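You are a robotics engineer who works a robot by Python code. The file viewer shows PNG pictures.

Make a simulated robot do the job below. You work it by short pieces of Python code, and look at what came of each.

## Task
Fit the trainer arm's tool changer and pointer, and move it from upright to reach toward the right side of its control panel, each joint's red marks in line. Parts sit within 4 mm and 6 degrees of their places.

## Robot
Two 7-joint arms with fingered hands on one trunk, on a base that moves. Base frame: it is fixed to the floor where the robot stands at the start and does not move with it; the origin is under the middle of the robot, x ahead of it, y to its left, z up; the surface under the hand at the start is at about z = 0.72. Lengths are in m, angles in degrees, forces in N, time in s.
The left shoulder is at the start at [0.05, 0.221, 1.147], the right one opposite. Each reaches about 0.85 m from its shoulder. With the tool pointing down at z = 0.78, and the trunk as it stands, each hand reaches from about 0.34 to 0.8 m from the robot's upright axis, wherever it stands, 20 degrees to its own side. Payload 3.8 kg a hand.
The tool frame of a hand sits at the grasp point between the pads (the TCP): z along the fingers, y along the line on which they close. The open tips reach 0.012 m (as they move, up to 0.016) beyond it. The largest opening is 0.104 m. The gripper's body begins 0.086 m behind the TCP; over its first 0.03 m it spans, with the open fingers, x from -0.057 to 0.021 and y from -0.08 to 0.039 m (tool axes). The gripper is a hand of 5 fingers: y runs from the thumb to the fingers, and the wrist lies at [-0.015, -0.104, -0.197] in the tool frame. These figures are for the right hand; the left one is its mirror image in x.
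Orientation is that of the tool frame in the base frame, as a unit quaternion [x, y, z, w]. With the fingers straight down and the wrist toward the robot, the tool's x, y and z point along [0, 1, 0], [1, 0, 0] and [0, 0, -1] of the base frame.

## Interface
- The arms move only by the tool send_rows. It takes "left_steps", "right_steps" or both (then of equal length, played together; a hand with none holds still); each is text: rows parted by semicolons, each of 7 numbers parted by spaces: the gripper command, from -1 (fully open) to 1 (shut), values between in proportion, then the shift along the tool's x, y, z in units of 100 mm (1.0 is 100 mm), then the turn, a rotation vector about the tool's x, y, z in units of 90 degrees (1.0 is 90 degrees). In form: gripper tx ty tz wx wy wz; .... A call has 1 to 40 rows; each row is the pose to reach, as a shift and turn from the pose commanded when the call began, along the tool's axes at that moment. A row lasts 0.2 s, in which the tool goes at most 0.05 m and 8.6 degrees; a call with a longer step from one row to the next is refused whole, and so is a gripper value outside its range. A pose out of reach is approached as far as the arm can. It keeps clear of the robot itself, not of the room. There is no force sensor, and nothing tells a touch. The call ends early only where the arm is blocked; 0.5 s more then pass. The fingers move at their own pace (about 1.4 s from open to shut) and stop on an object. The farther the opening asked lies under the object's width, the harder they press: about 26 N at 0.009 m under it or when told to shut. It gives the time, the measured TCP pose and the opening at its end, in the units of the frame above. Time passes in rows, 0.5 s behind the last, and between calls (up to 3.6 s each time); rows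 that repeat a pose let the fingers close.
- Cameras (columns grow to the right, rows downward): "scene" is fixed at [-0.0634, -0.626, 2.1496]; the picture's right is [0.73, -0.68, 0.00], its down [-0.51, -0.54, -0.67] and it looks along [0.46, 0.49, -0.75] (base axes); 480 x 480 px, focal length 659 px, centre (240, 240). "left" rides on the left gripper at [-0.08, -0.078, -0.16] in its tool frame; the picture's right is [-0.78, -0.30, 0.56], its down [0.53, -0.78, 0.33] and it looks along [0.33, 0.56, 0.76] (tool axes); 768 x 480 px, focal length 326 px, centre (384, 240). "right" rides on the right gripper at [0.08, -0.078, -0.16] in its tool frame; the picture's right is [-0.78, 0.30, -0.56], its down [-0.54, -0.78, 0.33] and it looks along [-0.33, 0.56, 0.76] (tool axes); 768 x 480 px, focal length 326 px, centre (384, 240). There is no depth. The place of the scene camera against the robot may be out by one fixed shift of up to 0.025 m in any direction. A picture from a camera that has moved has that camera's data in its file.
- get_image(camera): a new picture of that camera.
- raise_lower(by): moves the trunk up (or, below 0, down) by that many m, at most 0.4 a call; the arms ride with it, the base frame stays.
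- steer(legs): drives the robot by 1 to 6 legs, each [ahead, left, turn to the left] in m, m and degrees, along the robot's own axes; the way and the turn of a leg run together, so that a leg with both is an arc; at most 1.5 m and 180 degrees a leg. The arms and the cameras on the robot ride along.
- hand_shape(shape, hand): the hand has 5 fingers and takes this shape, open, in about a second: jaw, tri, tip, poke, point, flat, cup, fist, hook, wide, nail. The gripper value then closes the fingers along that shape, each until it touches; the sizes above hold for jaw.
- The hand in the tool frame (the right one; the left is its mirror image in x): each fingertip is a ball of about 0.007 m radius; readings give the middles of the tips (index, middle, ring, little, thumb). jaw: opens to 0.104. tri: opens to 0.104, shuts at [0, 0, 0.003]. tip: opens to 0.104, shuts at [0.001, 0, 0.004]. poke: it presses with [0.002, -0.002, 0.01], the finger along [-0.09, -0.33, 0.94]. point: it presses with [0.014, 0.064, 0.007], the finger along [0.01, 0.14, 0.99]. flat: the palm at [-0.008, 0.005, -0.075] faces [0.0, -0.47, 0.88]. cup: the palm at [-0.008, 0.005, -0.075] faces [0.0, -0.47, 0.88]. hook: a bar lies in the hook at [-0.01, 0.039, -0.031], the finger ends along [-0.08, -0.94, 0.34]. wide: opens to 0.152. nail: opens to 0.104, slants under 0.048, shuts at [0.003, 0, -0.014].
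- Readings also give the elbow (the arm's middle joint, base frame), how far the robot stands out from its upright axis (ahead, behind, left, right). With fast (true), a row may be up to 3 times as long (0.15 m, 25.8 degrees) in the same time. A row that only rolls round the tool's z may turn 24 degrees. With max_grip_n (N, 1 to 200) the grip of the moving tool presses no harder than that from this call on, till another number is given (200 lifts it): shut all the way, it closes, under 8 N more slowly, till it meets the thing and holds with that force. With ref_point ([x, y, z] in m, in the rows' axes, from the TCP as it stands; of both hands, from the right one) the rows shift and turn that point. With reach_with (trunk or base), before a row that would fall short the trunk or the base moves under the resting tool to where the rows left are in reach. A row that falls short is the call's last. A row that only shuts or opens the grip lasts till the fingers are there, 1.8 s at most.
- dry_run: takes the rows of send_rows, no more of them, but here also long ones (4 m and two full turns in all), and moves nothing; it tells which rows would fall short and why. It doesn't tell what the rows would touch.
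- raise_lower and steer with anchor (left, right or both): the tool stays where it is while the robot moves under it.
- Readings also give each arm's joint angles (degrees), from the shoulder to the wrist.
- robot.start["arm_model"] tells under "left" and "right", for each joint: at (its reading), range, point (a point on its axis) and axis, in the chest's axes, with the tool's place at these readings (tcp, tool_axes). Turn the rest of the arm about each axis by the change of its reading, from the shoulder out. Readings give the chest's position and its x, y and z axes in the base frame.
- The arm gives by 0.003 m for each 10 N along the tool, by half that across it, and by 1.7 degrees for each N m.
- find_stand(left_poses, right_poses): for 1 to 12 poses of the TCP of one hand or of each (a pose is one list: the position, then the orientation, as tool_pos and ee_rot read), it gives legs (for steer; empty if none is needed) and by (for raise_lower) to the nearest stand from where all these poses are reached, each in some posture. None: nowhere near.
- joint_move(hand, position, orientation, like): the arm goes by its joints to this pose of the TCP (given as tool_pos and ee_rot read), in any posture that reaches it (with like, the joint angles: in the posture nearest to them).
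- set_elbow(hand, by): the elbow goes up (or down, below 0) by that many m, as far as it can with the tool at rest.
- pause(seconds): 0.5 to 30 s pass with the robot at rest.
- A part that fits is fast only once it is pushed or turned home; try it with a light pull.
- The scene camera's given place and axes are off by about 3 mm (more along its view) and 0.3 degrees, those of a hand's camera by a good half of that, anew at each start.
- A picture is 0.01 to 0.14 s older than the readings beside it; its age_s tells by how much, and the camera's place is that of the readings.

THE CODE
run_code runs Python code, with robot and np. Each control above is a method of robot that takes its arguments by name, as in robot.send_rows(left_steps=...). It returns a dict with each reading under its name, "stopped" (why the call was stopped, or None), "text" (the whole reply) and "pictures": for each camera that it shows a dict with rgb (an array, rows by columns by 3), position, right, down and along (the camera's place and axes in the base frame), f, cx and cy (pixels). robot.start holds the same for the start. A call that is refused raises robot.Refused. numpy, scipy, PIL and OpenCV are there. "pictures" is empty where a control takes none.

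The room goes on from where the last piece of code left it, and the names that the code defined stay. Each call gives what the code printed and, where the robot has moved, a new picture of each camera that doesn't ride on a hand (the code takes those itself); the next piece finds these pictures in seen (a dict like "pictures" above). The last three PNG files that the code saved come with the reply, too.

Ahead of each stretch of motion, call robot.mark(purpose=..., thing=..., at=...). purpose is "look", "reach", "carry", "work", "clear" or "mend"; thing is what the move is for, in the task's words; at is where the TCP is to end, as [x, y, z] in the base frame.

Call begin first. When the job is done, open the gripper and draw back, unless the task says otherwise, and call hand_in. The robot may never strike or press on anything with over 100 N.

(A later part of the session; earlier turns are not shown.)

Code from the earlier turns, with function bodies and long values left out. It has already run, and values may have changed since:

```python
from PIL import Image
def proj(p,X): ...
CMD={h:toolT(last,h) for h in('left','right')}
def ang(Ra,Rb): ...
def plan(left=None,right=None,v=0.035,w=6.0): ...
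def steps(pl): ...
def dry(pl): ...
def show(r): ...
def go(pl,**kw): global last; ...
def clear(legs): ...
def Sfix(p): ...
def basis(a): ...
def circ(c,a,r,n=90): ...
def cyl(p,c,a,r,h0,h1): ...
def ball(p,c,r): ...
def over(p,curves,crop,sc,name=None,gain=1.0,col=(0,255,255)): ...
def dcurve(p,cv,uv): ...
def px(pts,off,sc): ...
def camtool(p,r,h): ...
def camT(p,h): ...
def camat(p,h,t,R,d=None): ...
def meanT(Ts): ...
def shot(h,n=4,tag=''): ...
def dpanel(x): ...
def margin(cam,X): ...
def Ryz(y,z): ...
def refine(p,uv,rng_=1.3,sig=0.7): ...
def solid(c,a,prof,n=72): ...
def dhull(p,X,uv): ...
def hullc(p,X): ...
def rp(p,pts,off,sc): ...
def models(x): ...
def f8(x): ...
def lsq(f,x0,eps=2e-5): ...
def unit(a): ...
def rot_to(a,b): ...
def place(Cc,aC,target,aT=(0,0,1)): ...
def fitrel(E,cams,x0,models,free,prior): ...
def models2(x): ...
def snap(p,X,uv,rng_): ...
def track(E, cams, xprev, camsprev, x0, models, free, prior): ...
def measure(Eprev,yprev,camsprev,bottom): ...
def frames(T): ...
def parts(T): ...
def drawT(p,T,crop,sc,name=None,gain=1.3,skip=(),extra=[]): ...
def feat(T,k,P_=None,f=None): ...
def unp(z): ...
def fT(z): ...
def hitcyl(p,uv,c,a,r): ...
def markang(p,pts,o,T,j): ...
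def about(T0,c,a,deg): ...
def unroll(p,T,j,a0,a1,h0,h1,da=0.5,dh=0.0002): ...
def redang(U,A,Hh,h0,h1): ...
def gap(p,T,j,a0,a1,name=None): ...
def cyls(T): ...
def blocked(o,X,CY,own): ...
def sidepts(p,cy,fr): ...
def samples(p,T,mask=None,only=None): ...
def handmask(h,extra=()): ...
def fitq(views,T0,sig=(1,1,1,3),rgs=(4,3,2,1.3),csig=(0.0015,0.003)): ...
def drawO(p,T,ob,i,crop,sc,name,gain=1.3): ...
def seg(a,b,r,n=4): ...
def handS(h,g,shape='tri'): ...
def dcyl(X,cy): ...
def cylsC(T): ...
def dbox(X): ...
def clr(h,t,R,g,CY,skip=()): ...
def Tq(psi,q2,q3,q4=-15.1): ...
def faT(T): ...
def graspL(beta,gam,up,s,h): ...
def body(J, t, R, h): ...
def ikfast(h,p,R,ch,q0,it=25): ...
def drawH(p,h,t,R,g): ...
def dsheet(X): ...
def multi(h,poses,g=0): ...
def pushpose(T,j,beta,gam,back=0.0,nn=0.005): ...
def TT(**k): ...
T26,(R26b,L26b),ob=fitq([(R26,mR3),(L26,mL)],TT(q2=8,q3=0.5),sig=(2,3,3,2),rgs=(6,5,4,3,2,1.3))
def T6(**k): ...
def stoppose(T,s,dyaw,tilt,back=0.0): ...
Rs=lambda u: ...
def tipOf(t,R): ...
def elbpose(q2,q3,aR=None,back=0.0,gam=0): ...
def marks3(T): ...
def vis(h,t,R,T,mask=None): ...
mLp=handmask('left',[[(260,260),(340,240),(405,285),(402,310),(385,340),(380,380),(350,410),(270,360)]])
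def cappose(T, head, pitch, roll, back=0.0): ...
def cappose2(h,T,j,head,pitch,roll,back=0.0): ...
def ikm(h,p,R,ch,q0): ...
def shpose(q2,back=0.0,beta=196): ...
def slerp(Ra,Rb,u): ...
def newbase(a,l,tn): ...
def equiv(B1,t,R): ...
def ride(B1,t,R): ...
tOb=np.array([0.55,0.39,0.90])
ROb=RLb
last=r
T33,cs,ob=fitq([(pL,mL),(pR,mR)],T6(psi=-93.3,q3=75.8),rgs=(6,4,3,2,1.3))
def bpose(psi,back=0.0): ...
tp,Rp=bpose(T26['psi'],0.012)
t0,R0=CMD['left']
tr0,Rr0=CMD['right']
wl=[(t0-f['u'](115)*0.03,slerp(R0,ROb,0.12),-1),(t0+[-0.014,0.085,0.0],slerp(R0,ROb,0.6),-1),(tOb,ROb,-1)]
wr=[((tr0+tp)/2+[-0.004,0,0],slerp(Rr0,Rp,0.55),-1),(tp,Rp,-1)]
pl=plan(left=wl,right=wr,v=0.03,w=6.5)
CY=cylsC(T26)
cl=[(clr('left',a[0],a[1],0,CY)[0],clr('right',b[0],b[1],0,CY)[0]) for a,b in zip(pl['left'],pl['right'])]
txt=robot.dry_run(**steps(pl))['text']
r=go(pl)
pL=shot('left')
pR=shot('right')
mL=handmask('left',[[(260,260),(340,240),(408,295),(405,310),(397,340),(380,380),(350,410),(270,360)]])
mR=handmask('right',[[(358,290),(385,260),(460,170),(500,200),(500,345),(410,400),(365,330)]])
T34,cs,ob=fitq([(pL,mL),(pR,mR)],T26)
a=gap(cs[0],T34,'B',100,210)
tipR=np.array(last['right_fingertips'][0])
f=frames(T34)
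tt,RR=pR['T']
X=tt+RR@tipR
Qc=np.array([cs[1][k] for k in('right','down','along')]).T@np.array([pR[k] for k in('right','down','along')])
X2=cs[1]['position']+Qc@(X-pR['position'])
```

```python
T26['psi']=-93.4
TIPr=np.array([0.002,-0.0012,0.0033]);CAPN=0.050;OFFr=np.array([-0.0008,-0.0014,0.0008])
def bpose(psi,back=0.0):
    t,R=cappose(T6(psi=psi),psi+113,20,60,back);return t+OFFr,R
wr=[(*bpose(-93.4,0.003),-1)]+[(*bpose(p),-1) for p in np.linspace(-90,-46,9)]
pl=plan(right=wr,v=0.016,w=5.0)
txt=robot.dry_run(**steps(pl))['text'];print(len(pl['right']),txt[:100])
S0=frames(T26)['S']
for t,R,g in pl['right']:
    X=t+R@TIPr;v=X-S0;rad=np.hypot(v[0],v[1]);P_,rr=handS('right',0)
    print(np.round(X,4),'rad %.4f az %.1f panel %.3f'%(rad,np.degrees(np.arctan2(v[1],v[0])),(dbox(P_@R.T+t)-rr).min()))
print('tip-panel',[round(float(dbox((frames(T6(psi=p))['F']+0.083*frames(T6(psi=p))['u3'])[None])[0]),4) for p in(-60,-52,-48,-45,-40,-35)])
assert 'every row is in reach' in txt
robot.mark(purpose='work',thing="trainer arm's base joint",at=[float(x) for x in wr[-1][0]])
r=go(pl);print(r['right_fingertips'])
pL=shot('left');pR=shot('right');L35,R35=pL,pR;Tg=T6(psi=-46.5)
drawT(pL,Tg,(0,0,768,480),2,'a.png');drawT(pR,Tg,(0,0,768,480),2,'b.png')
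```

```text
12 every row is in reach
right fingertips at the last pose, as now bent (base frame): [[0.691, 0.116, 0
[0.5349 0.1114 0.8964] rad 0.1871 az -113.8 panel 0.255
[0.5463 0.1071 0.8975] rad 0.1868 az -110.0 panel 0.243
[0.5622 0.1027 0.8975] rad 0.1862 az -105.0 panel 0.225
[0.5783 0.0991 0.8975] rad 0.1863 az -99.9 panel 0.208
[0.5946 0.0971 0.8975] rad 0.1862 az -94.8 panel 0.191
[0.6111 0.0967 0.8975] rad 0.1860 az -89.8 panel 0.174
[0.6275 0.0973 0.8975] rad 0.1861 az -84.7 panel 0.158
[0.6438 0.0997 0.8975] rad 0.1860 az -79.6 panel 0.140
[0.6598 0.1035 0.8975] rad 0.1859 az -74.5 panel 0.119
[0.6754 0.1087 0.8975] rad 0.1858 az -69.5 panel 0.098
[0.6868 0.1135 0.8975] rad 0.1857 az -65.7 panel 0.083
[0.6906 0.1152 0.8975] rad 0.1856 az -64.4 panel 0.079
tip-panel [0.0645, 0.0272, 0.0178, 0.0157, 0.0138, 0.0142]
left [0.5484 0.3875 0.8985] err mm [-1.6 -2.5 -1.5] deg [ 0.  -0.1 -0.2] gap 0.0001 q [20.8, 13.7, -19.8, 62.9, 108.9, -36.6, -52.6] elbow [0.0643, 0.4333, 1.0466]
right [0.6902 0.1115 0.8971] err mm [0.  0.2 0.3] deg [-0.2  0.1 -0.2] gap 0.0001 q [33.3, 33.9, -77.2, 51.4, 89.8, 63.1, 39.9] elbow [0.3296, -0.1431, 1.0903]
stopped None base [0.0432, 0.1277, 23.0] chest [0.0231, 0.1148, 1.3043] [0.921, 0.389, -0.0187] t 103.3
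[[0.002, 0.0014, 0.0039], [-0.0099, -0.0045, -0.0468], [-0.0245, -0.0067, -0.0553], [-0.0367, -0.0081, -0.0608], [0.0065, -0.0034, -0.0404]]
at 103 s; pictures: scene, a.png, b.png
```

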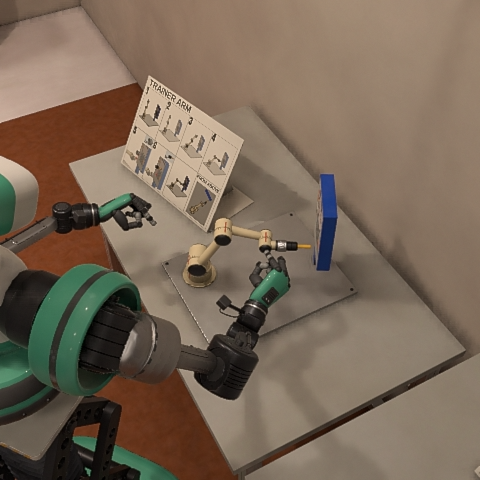

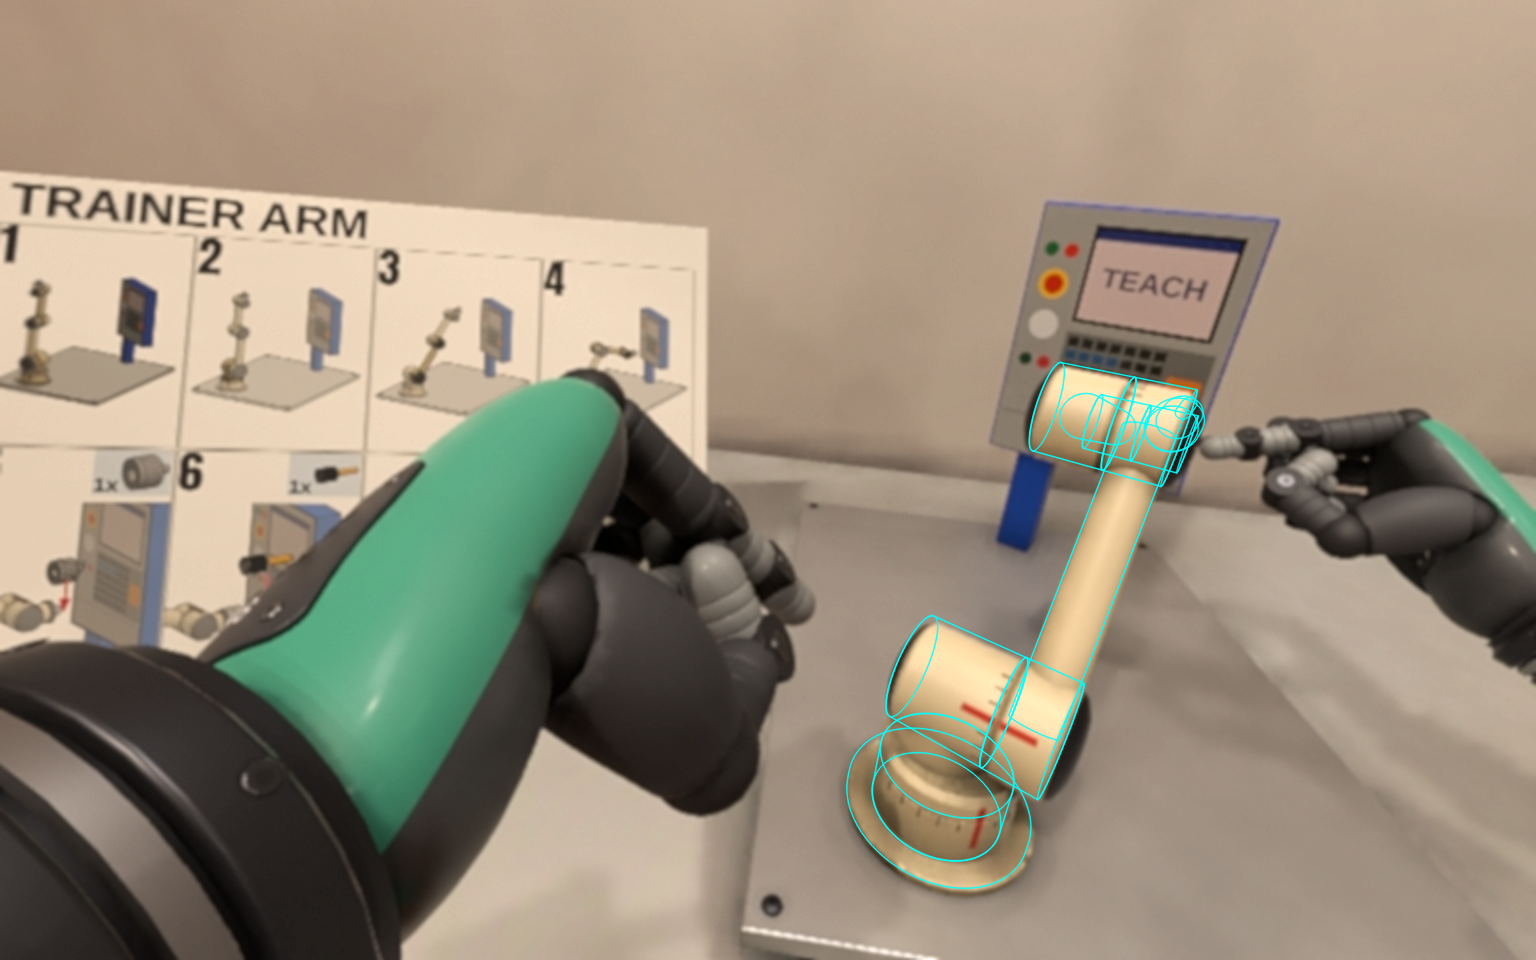

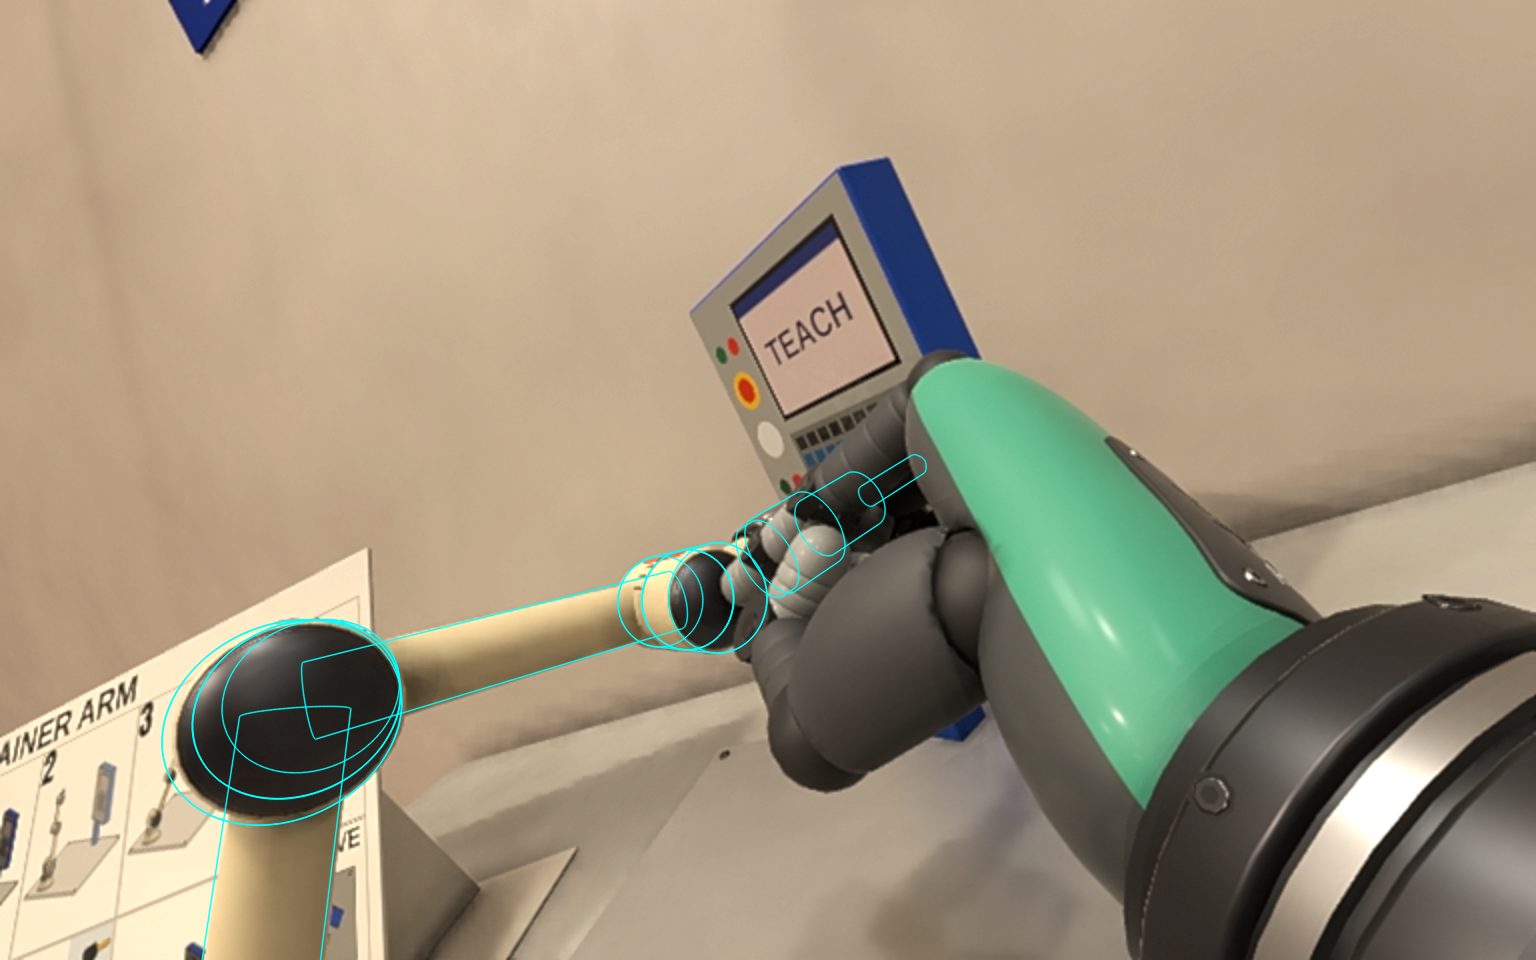

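```python
pL=shot('left',n=8)
mL=handmask('left',[[(260,260),(340,240),(408,295),(405,310),(397,340),(380,380),(350,410),(270,360)],[(598,205),(768,195),(768,345),(620,260)]])
T35,cs,ob=fitq([(pL,mL),(pR,mR)],Tg,sig=(1.5,1,1,0.2))
a=gap(cs[0],T35,'B',130,220);b=gap(cs[0],T35,'S',-100,-10)
Image.fromarray(a).save('b.png');over(cs[0],[],(420,300,550,455),7,'a.png',1.3)
U,A,Hh=unroll(cs[0],T35,'B',150,215,0.004,0.04)
red=np.clip(U[...,0].astype(float)/(U[...,1]+1.0)-1.45,0,None)
Hs=np.asarray(Hh);As=np.asarray(A);print(U.shape,Hs.shape,As.shape)
for i in range(0,U.shape[0],6):
    w=red[i]
    if w.sum()>1: print('h %.4f ang %.1f w %.1f'%((Hs[i] if Hs.ndim==1 else Hs[i,0]),(w*(As if As.ndim==1 else As[i])).sum()/w.sum(),w.sum()))
```

```text
{'psi': -44.8, 'q2': 29.5, 'q3': 75.6, 'q4': -15.3} sd [0.2 0.2 0.2 0.2] n 140 rms 1.03 cam [[ 0.8  0.3  2.3 -0.9  1.7  3.6]
 [ 0.2  0.8  1.2 -0.3  0.6 -2.6]]
B inner/lower 184.1 outer/upper 183.7  gap -0.4 ; slope-corrected 0.3
S inner/lower -60.6 outer/upper -60.8  gap -0.1 ; slope-corrected 0.0
(180, 130, 3) (180,) (130,)
h 0.0112 ang 184.8 w 1.6
h 0.0124 ang 184.2 w 5.1
h 0.0136 ang 184.0 w 7.8
h 0.0148 ang 184.0 w 9.0
h 0.0160 ang 184.0 w 9.0
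h 0.0172 ang 184.0 w 8.7
h 0.0184 ang 184.0 w 8.8
h 0.0196 ang 184.0 w 9.0
h 0.0208 ang 183.9 w 8.9
h 0.0220 ang 184.1 w 8.8
h 0.0232 ang 184.1 w 8.9
h 0.0244 ang 184.1 w 9.1
h 0.0256 ang 184.1 w 8.2
h 0.0268 ang 184.0 w 7.3
h 0.0280 ang 183.8 w 7.6
h 0.0292 ang 183.6 w 8.5
h 0.0304 ang 183.6 w 9.2
h 0.0316 ang 183.6 w 9.5
h 0.0328 ang 183.6 w 9.4
h 0.0340 ang 183.4 w 8.2
h 0.0352 ang 183.2 w 4.3
at 103 s; pictures: b.png, a.png
```

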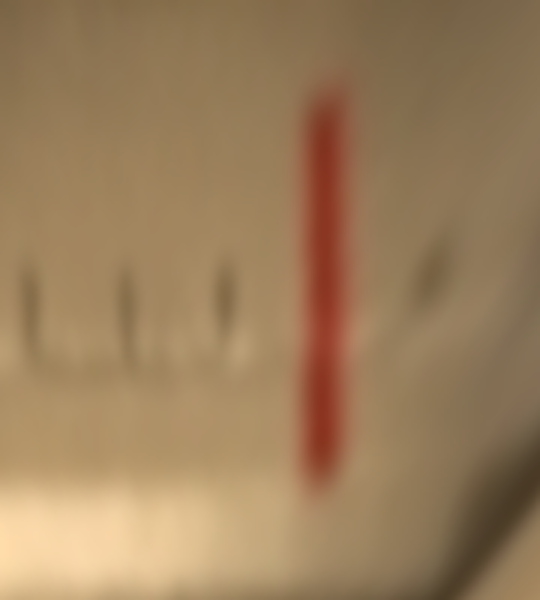

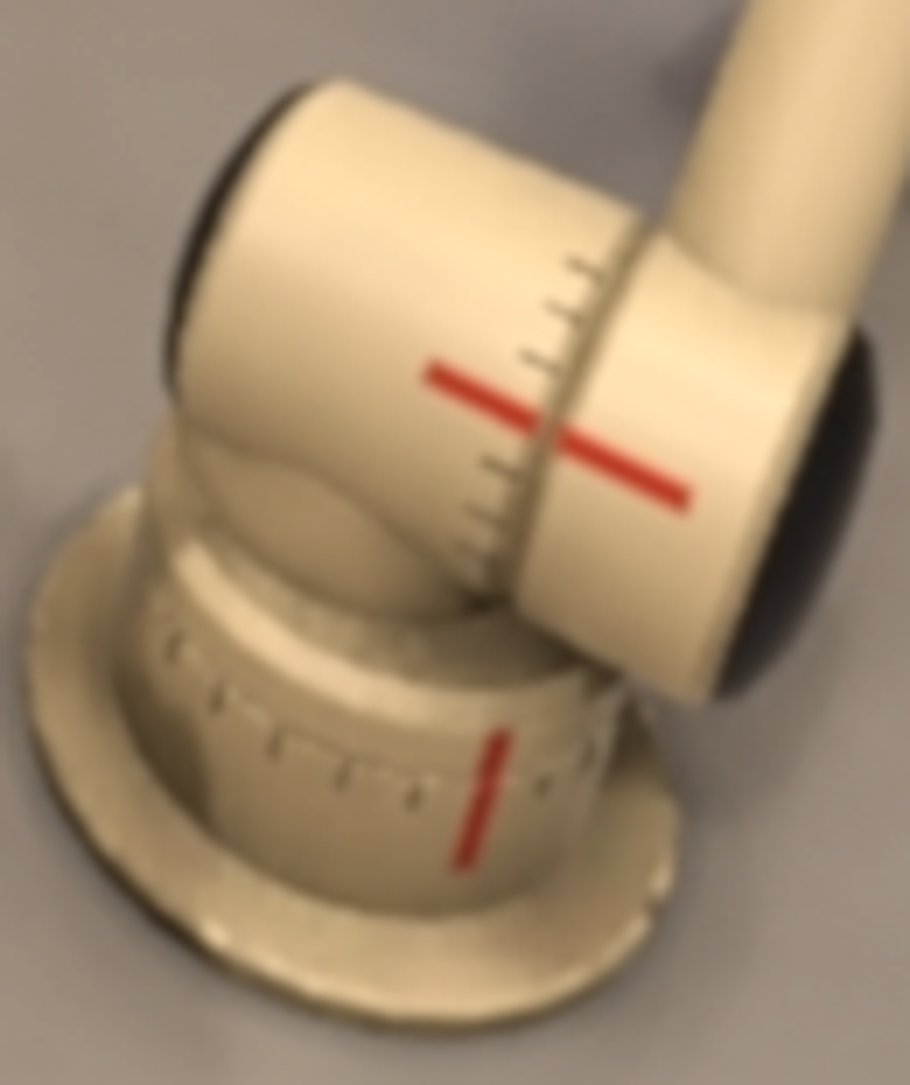

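```python
T26.update(psi=-44.8,q2=29.9,q3=75.2)
mRp=handmask('right',[[(358,290),(385,260),(460,170),(500,200),(500,345),(410,400),(365,330)]])
f=frames(T26);tr0,Rr0=CMD['right'];CY=cylsC(T26)
for tt in((0.60,0.02,0.98),(0.58,0.03,1.0),(0.58,0.0,0.97)):
  for head,pitch,roll in((68,20,60),(55,35,70),(55,45,80),(45,40,90),(60,40,90)):
    _,R=cappose(T26,head,pitch,roll);t=np.array(tt)
    v=vis('right',t,R,T26,mRp).split('|');c=camat(pR,'right',t,R);uv=proj(c,(f['F']+0.083*f['u3'])[None])[0]
    print(tt,(head,pitch,roll),'rot %d'%ang(R,Rr0),v[1],v[2],'tip',uv.astype(int),'clr %.3f'%clr('right',t,R,0,CY)[0],multi('right',[(t,R)],-1)[:60])
```

```text
(0.6, 0.02, 0.98) (68, 20, 60) rot 1  El(210,395) d0.35 a77  Wr(323,359) d0.37 a73 tip [412 316] clr 0.146 every row is in reach
(0.6, 0.02, 0.98) (55, 35, 70) rot 24  El(118,404) d0.32 a69  Wr(253,345) d0.35 a63 tip [340 294] clr 0.148 every row is in reach
(0.6, 0.02, 0.98) (55, 45, 80) rot 37  El(74,404) d0.30 a61  Wr(218,325) d0.34 a56 tip [305 268] clr 0.148 every row is in reach
(0.6, 0.02, 0.98) (45, 40, 90) rot 49  El(65,522)OUT d0.29 a56  Wr(200,376) d0.33 a52 tip [271 287] clr 0.146 every row is in reach
(0.6, 0.02, 0.98) (60, 40, 90) rot 39  El(104,426) d0.31 a58  Wr(230,330) d0.35 a54 tip [307 260] clr 0.148 every row is in reach
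(0.58, 0.03, 1.0) (68, 20, 60) rot 1  El(243,397) d0.36 a75  Wr(345,363) d0.39 a71 tip [427 321] clr 0.161 every row is in reach
(0.58, 0.03, 1.0) (55, 35, 70) rot 24  El(160,399) d0.34 a67  Wr(274,345) d0.38 a62 tip [351 298] clr 0.163 every row is in reach
(0.58, 0.03, 1.0) (55, 45, 80) rot 37  El(120,391) d0.32 a60  Wr(239,323) d0.37 a55 tip [315 270] clr 0.163 every row is in reach
(0.58, 0.03, 1.0) (45, 40, 90) rot 49  El(113,486)OUT d0.31 a56  Wr(219,366) d0.36 a51 tip [280 287] clr 0.162 every row is in reach
(0.58, 0.03, 1.0) (60, 40, 90) rot 39  El(146,406) d0.33 a57  Wr(250,323) d0.37 a53 tip [318 260] clr 0.163 every row is in reach
(0.58, 0.0, 0.97) (68, 20, 60) rot 1  El(204,380) d0.38 a80  Wr(310,348) d0.39 a76 tip [396 309] clr 0.136 every row is in reach
(0.58, 0.0, 0.97) (55, 35, 70) rot 24  El(99,385) d0.34 a72  Wr(233,333) d0.37 a67 tip [321 287] clr 0.171 every row is in reach
(0.58, 0.0, 0.97) (55, 45, 80) rot 37  El(43,382) d0.32 a65  Wr(193,312) d0.36 a60 tip [284 259] clr 0.169 every row is in reach
(0.58, 0.0, 0.97) (45, 40, 90) rot 49  El(11,514)OUT d0.30 a61  Wr(165,372) d0.35 a56 tip [245 285] clr 0.169 every row is in reach
(0.58, 0.0, 0.97) (60, 40, 90) rot 39  El(72,409) d0.33 a62  Wr(204,320) d0.36 a58 tip [285 253] clr 0.170 every row is in reach
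at 103 s; pictures: scene
```

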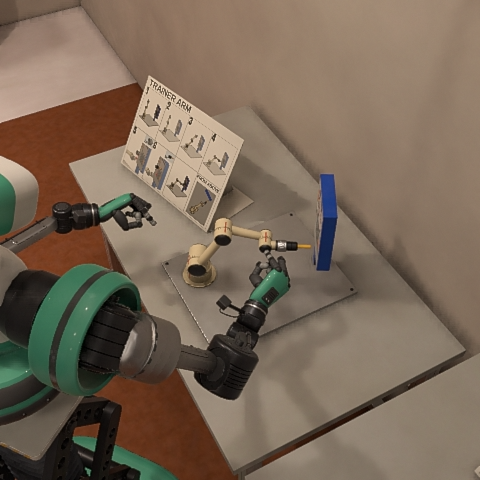

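```python
_,Rf=cappose(T26,58,42,85);tf=np.array([0.59,0.02,1.0]);tl0,Rl0=CMD['left'];tlf=np.array([0.50,0.43,0.94])
wr=[(tr0+f['n']*0.03,slerp(Rr0,Rf,0.05),-1),(tr0+f['n']*0.075+[0,0,0.035],slerp(Rr0,Rf,0.45),-1),(tf,Rf,-1)]
pl=plan(left=[(tlf,Rl0,-1)],right=wr,v=0.032,w=6.5)
txt=robot.dry_run(**steps(pl))['text'];print(len(pl['right']),txt[:120])
cl=[(clr('left',a[0],a[1],0,CY)[0],clr('right',b[0],b[1],0,CY)[0]) for a,b in zip(pl['left'],pl['right'])];print(np.round(cl,3).T)
assert 'every row is in reach' in txt
robot.mark(purpose='clear',thing="trainer arm",at=[float(x) for x in tf])
r=go(pl)
pL=shot('left',n=6);pR=shot('right',n=8);L36,R36=pL,pR
T36,cs,ob=fitq([(pL,mLp),(pR,mRp)],T26,sig=(1,1,1,1))
a=gap(cs[0],T36,'B',130,220);b=gap(cs[0],T36,'S',-100,-10);c=gap(cs[1],T36,'E',-35,65);d_=gap(cs[1],T36,'W',-50,50)
over(cs[0],[],(0,0,768,480),2,'a.png',1.2);over(cs[1],[],(0,0,768,480),2,'b.png',1.1);over(cs[1],[],(70,220,360,460),5,'c.png',1.0)
```

```text
8 every row is in reach
left fingertips at the last pose, as now bent (base frame): [[0.5, 0.425, 0.94], [0.476, 0.467, 0.
[[0.117 0.126 0.139 0.151 0.163 0.176 0.185 0.188]
 [0.014 0.038 0.059 0.081 0.107 0.134 0.156 0.163]]
left [0.4999 0.4287 0.9398] err mm [-0.1 -1.3 -0.2] deg [ 0.  -0.1 -0.2] gap 0.0001 q [13.4, 26.0, -18.8, 79.5, 109.7, -36.0, -42.2] elbow [0.0013, 0.4761, 1.0465]
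right [0.5895 0.0202 0.9999] err mm [-0.5  0.2 -0.1] deg [ 0.1  0.3 -0.1] gap 0.0001 q [21.3, 72.6, -62.6, 125.8, 152.4, 75.0, -16.2] elbow [0.2985, -0.3067, 1.2036]
stopped None base [0.0432, 0.1278, 23.0] chest [0.0225, 0.115, 1.3043] [0.921, 0.389, -0.0193] t 105.5
{'psi': -45.0, 'q2': 29.8, 'q3': 75.7, 'q4': -15.2} sd [0.2 0.4 0.4 0.3] n 153 rms 0.67 cam [[-1.1 -0.2  1.6 -0.7  1.2  2. ]
 [ 0.3  1.7 -0.4  1.5 -0.9 -2.4]]
B inner/lower 184.0 outer/upper 183.6  gap -0.4 ; slope-corrected 0.5
S inner/lower -60.8 outer/upper -60.9  gap -0.0 ; slope-corrected 0.1
E inner/lower 16.2 outer/upper 15.6  gap -0.6 ; slope-corrected -0.4
W inner/lower 0.7 outer/upper 0.6  gap -0.1 ; slope-corrected 0.6
at 105 s; pictures: scene, a.png, b.png, c.png
```

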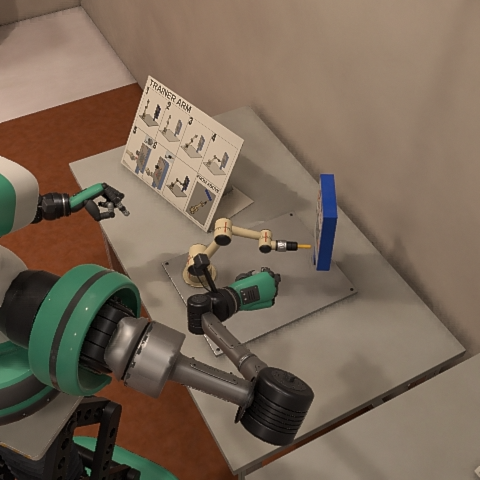

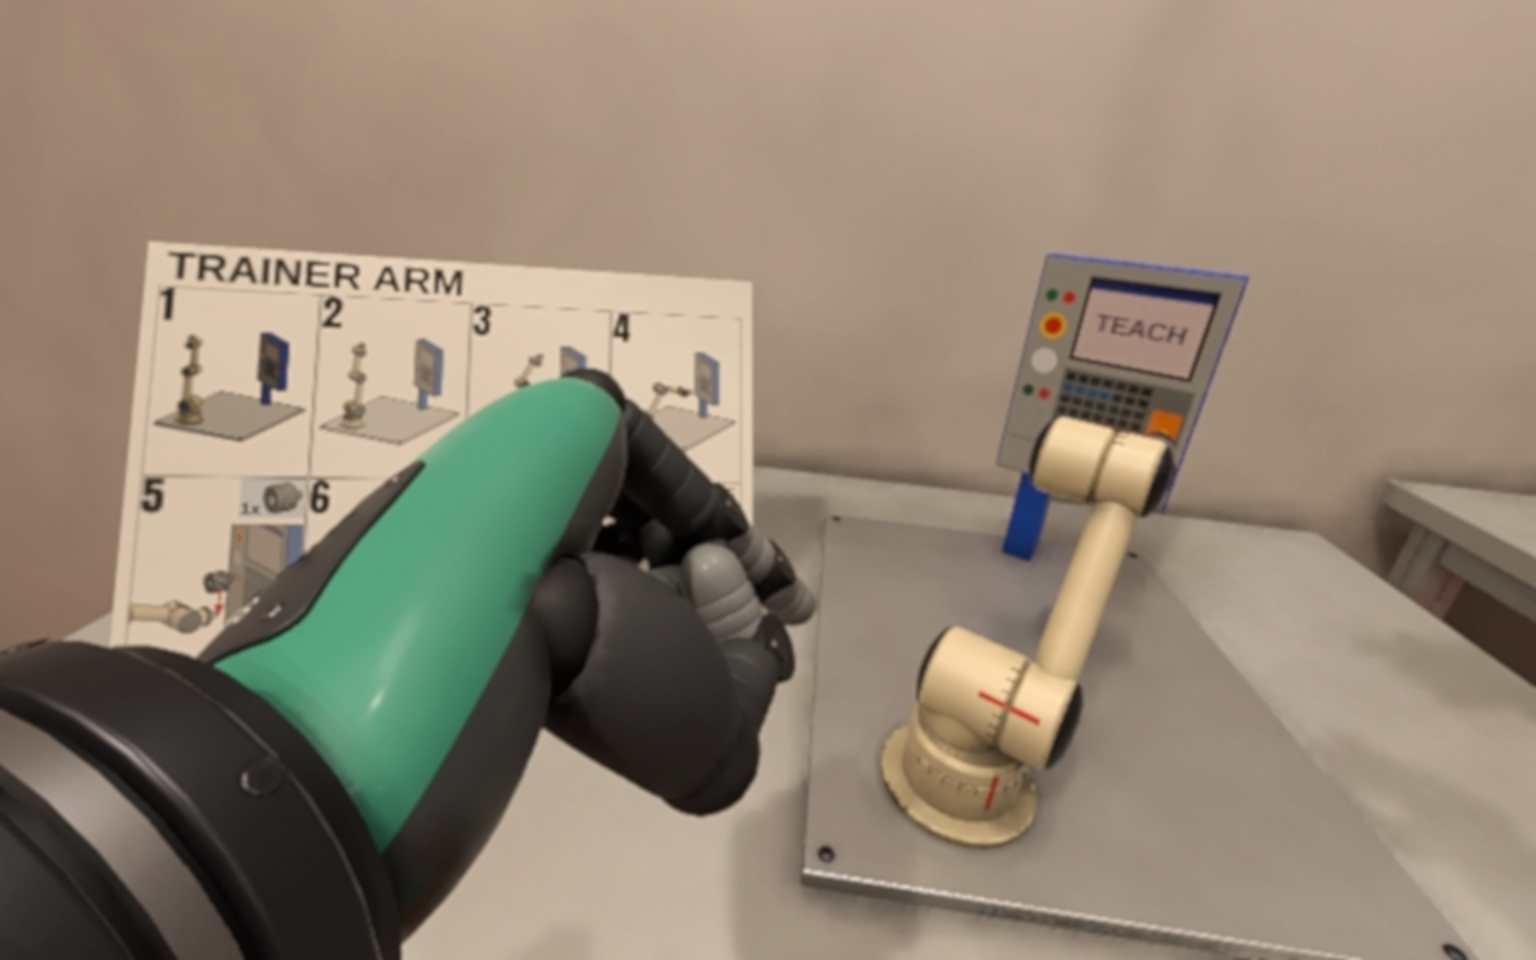

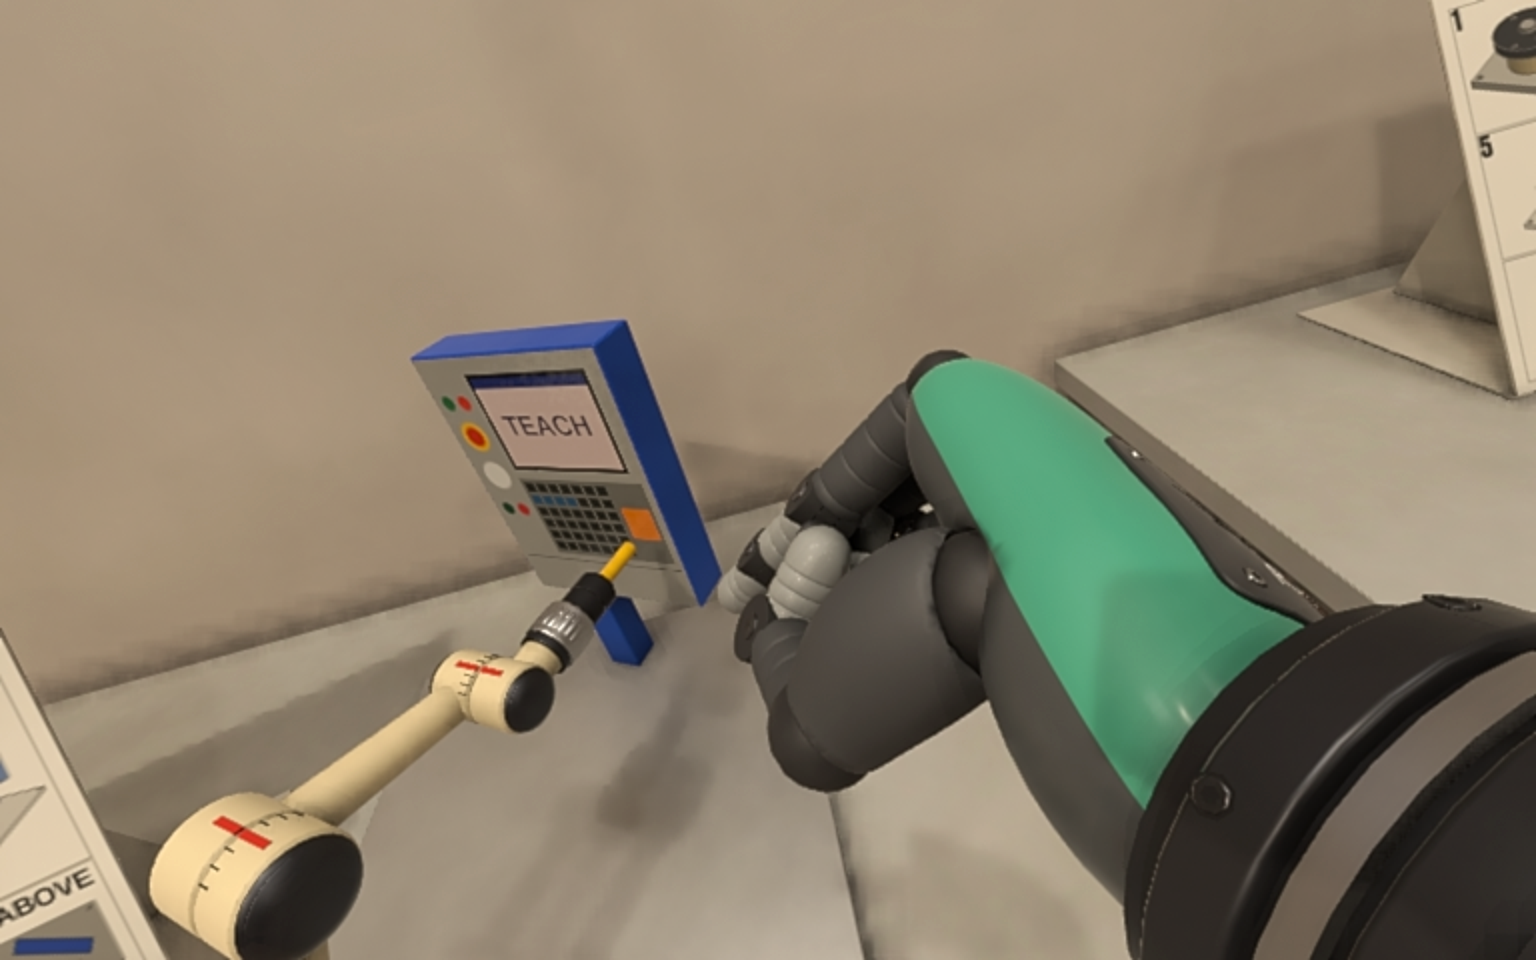

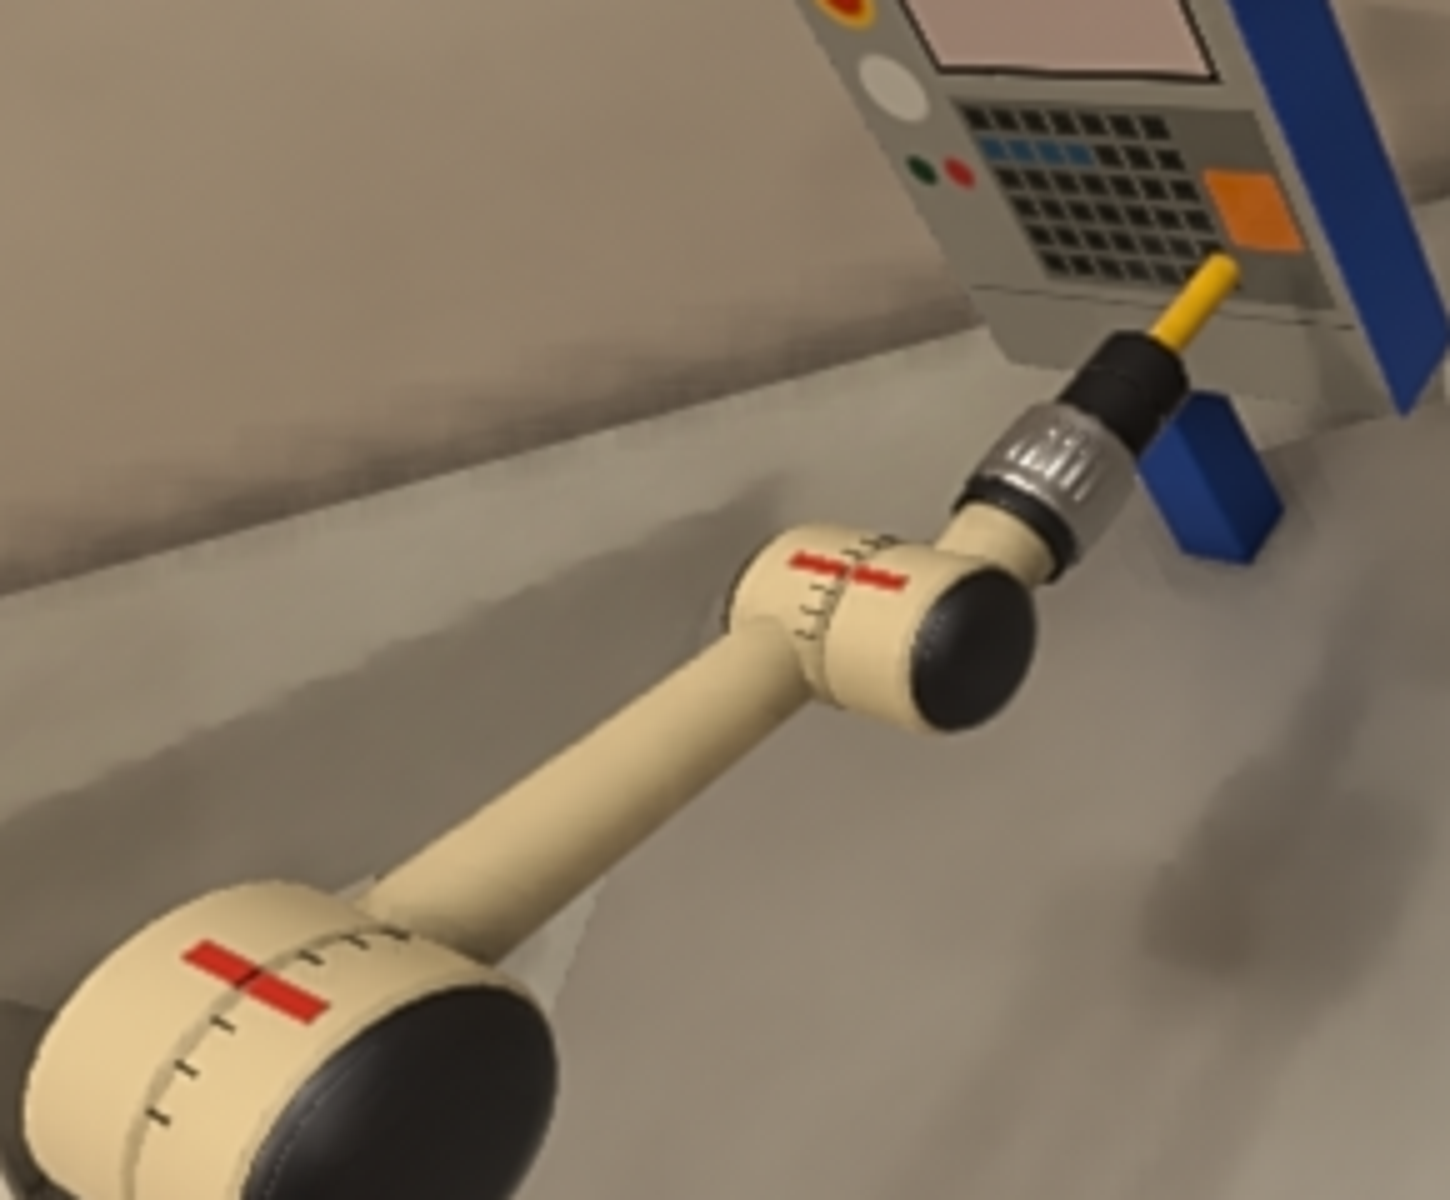

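```python
robot.mark(purpose='clear',thing='trainer arm (open the hands)',at=[float(x) for x in tf])
try:
    r=robot.hand_shape(shape='jaw',hand='both')
except robot.Refused as e:
    print('refused',str(e)[:100]);robot.hand_shape(shape='jaw',hand='right');r=robot.hand_shape(shape='jaw',hand='left')
last=r;show(r)
pL=shot('left',n=6);pR=shot('right',n=6)
a=gap(cs[0],T36,'B',130,220)
L_=dict(cs[0],rgb=pL['rgb']);R_=dict(cs[1],rgb=pR['rgb'])
print('now:');gap(L_,T36,'B',130,220);gap(L_,T36,'S',-100,-10);gap(R_,T36,'E',-35,65);gap(R_,T36,'W',-50,50)
over(pL,[],(0,0,768,480),1,'a.png',1.2);over(pR,[],(0,0,768,480),1,'b.png',1.1)
ps=robot.get_image(camera='scene')['pictures']['scene']
Image.fromarray(np.hstack([robot.start['pictures']['scene']['rgb'],ps['rgb']])).resize((1920,960),Image.LANCZOS).save('c.png')
```

```text
refused no such shape or hand
left [0.5001 0.4288 0.9395] err mm [ 0.1 -1.2 -0.5] deg [ 0.1 -0.2 -0.3] gap 0.0937 q [13.5, 25.9, -18.8, 79.4, 109.7, -36.2, -42.3] elbow [0.0069, 0.4758, 1.0508]
right [0.5898 0.0201 1.    ] err mm [-0.2  0.1  0. ] deg [ 0.1  0.3 -0.1] gap 0.1039 q [21.3, 72.6, -62.7, 125.7, 152.3, 75.0, -16.1] elbow [0.2987, -0.3002, 1.2044]
stopped None base [0.0432, 0.1277, 23.0] chest [0.0224, 0.115, 1.3043] [0.921, 0.389, -0.0192] t 107.6
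B inner/lower 184.0 outer/upper 183.6  gap -0.4 ; slope-corrected 0.5
now:
B inner/lower 184.4 outer/upper 183.8  gap -0.6 ; slope-corrected 0.2
S inner/lower -60.8 outer/upper -60.8  gap -0.0 ; slope-corrected 0.4
E inner/lower 14.5 outer/upper 14.2  gap -0.4 ; slope-corrected -0.1
W inner/lower -2.0 outer/upper -2.0  gap 0.0 ; slope-corrected 1.0
at 108 s; pictures: scene, a.png, b.png, c.png
```

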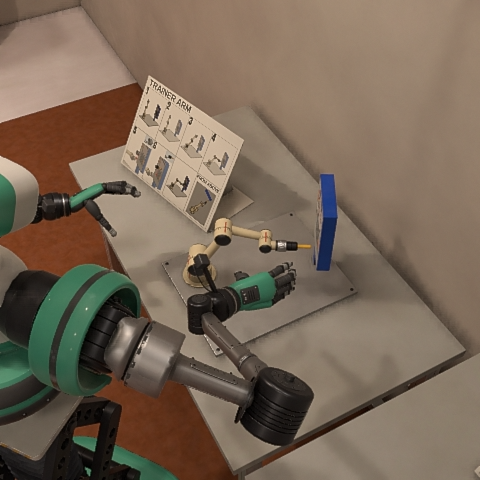

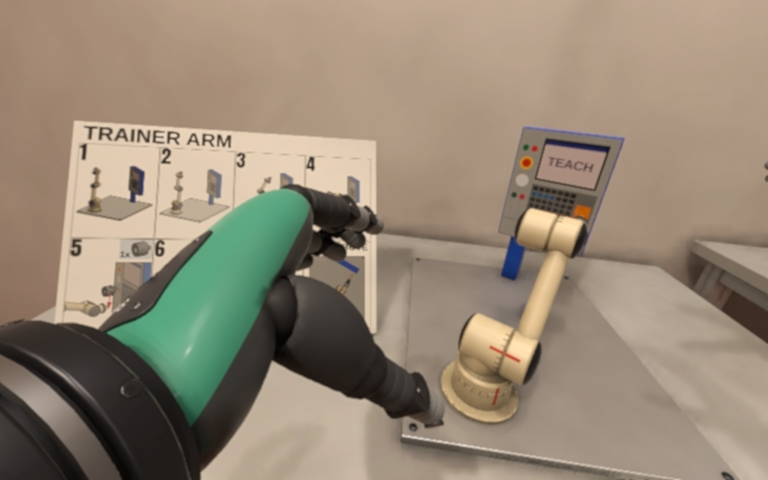

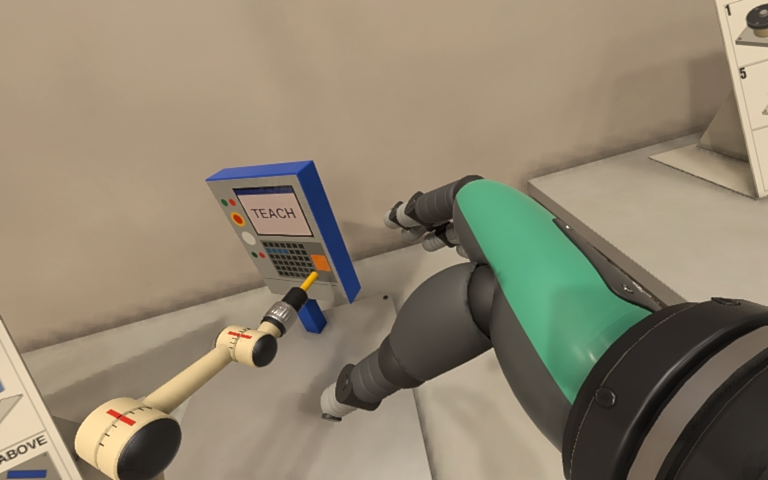

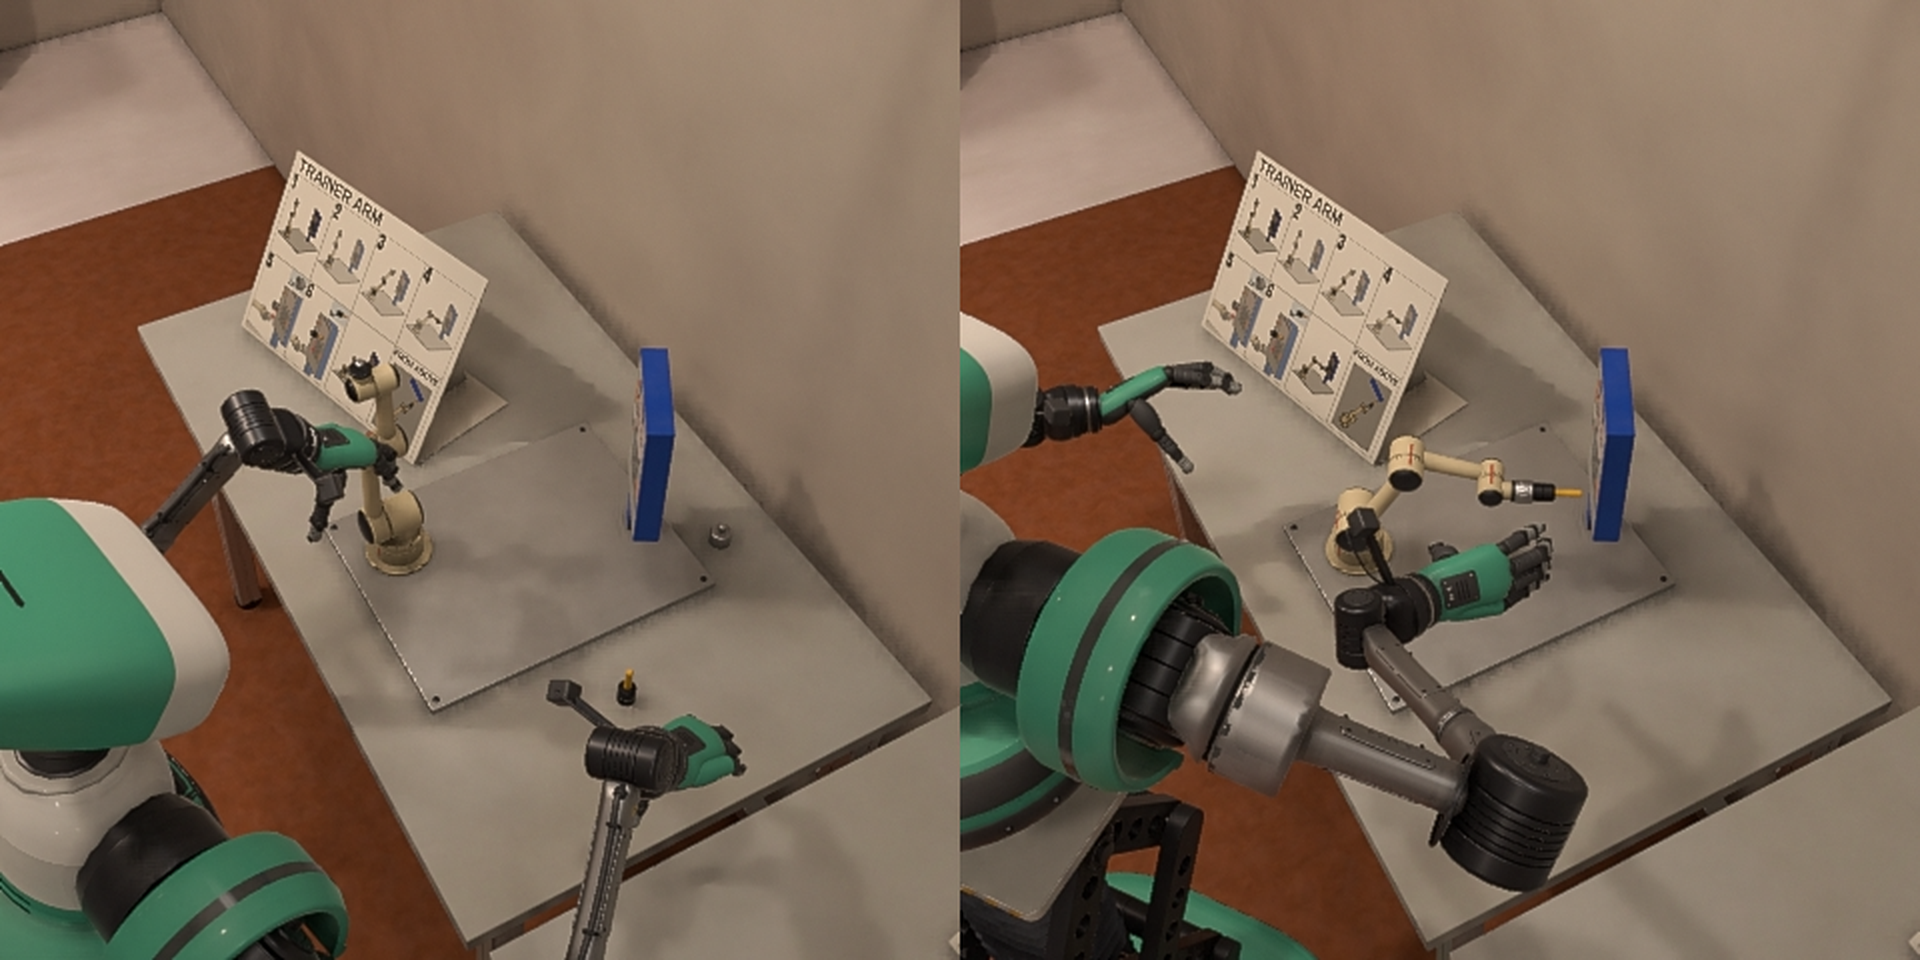

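Request:
hand_in()

```text
Handed in.
```

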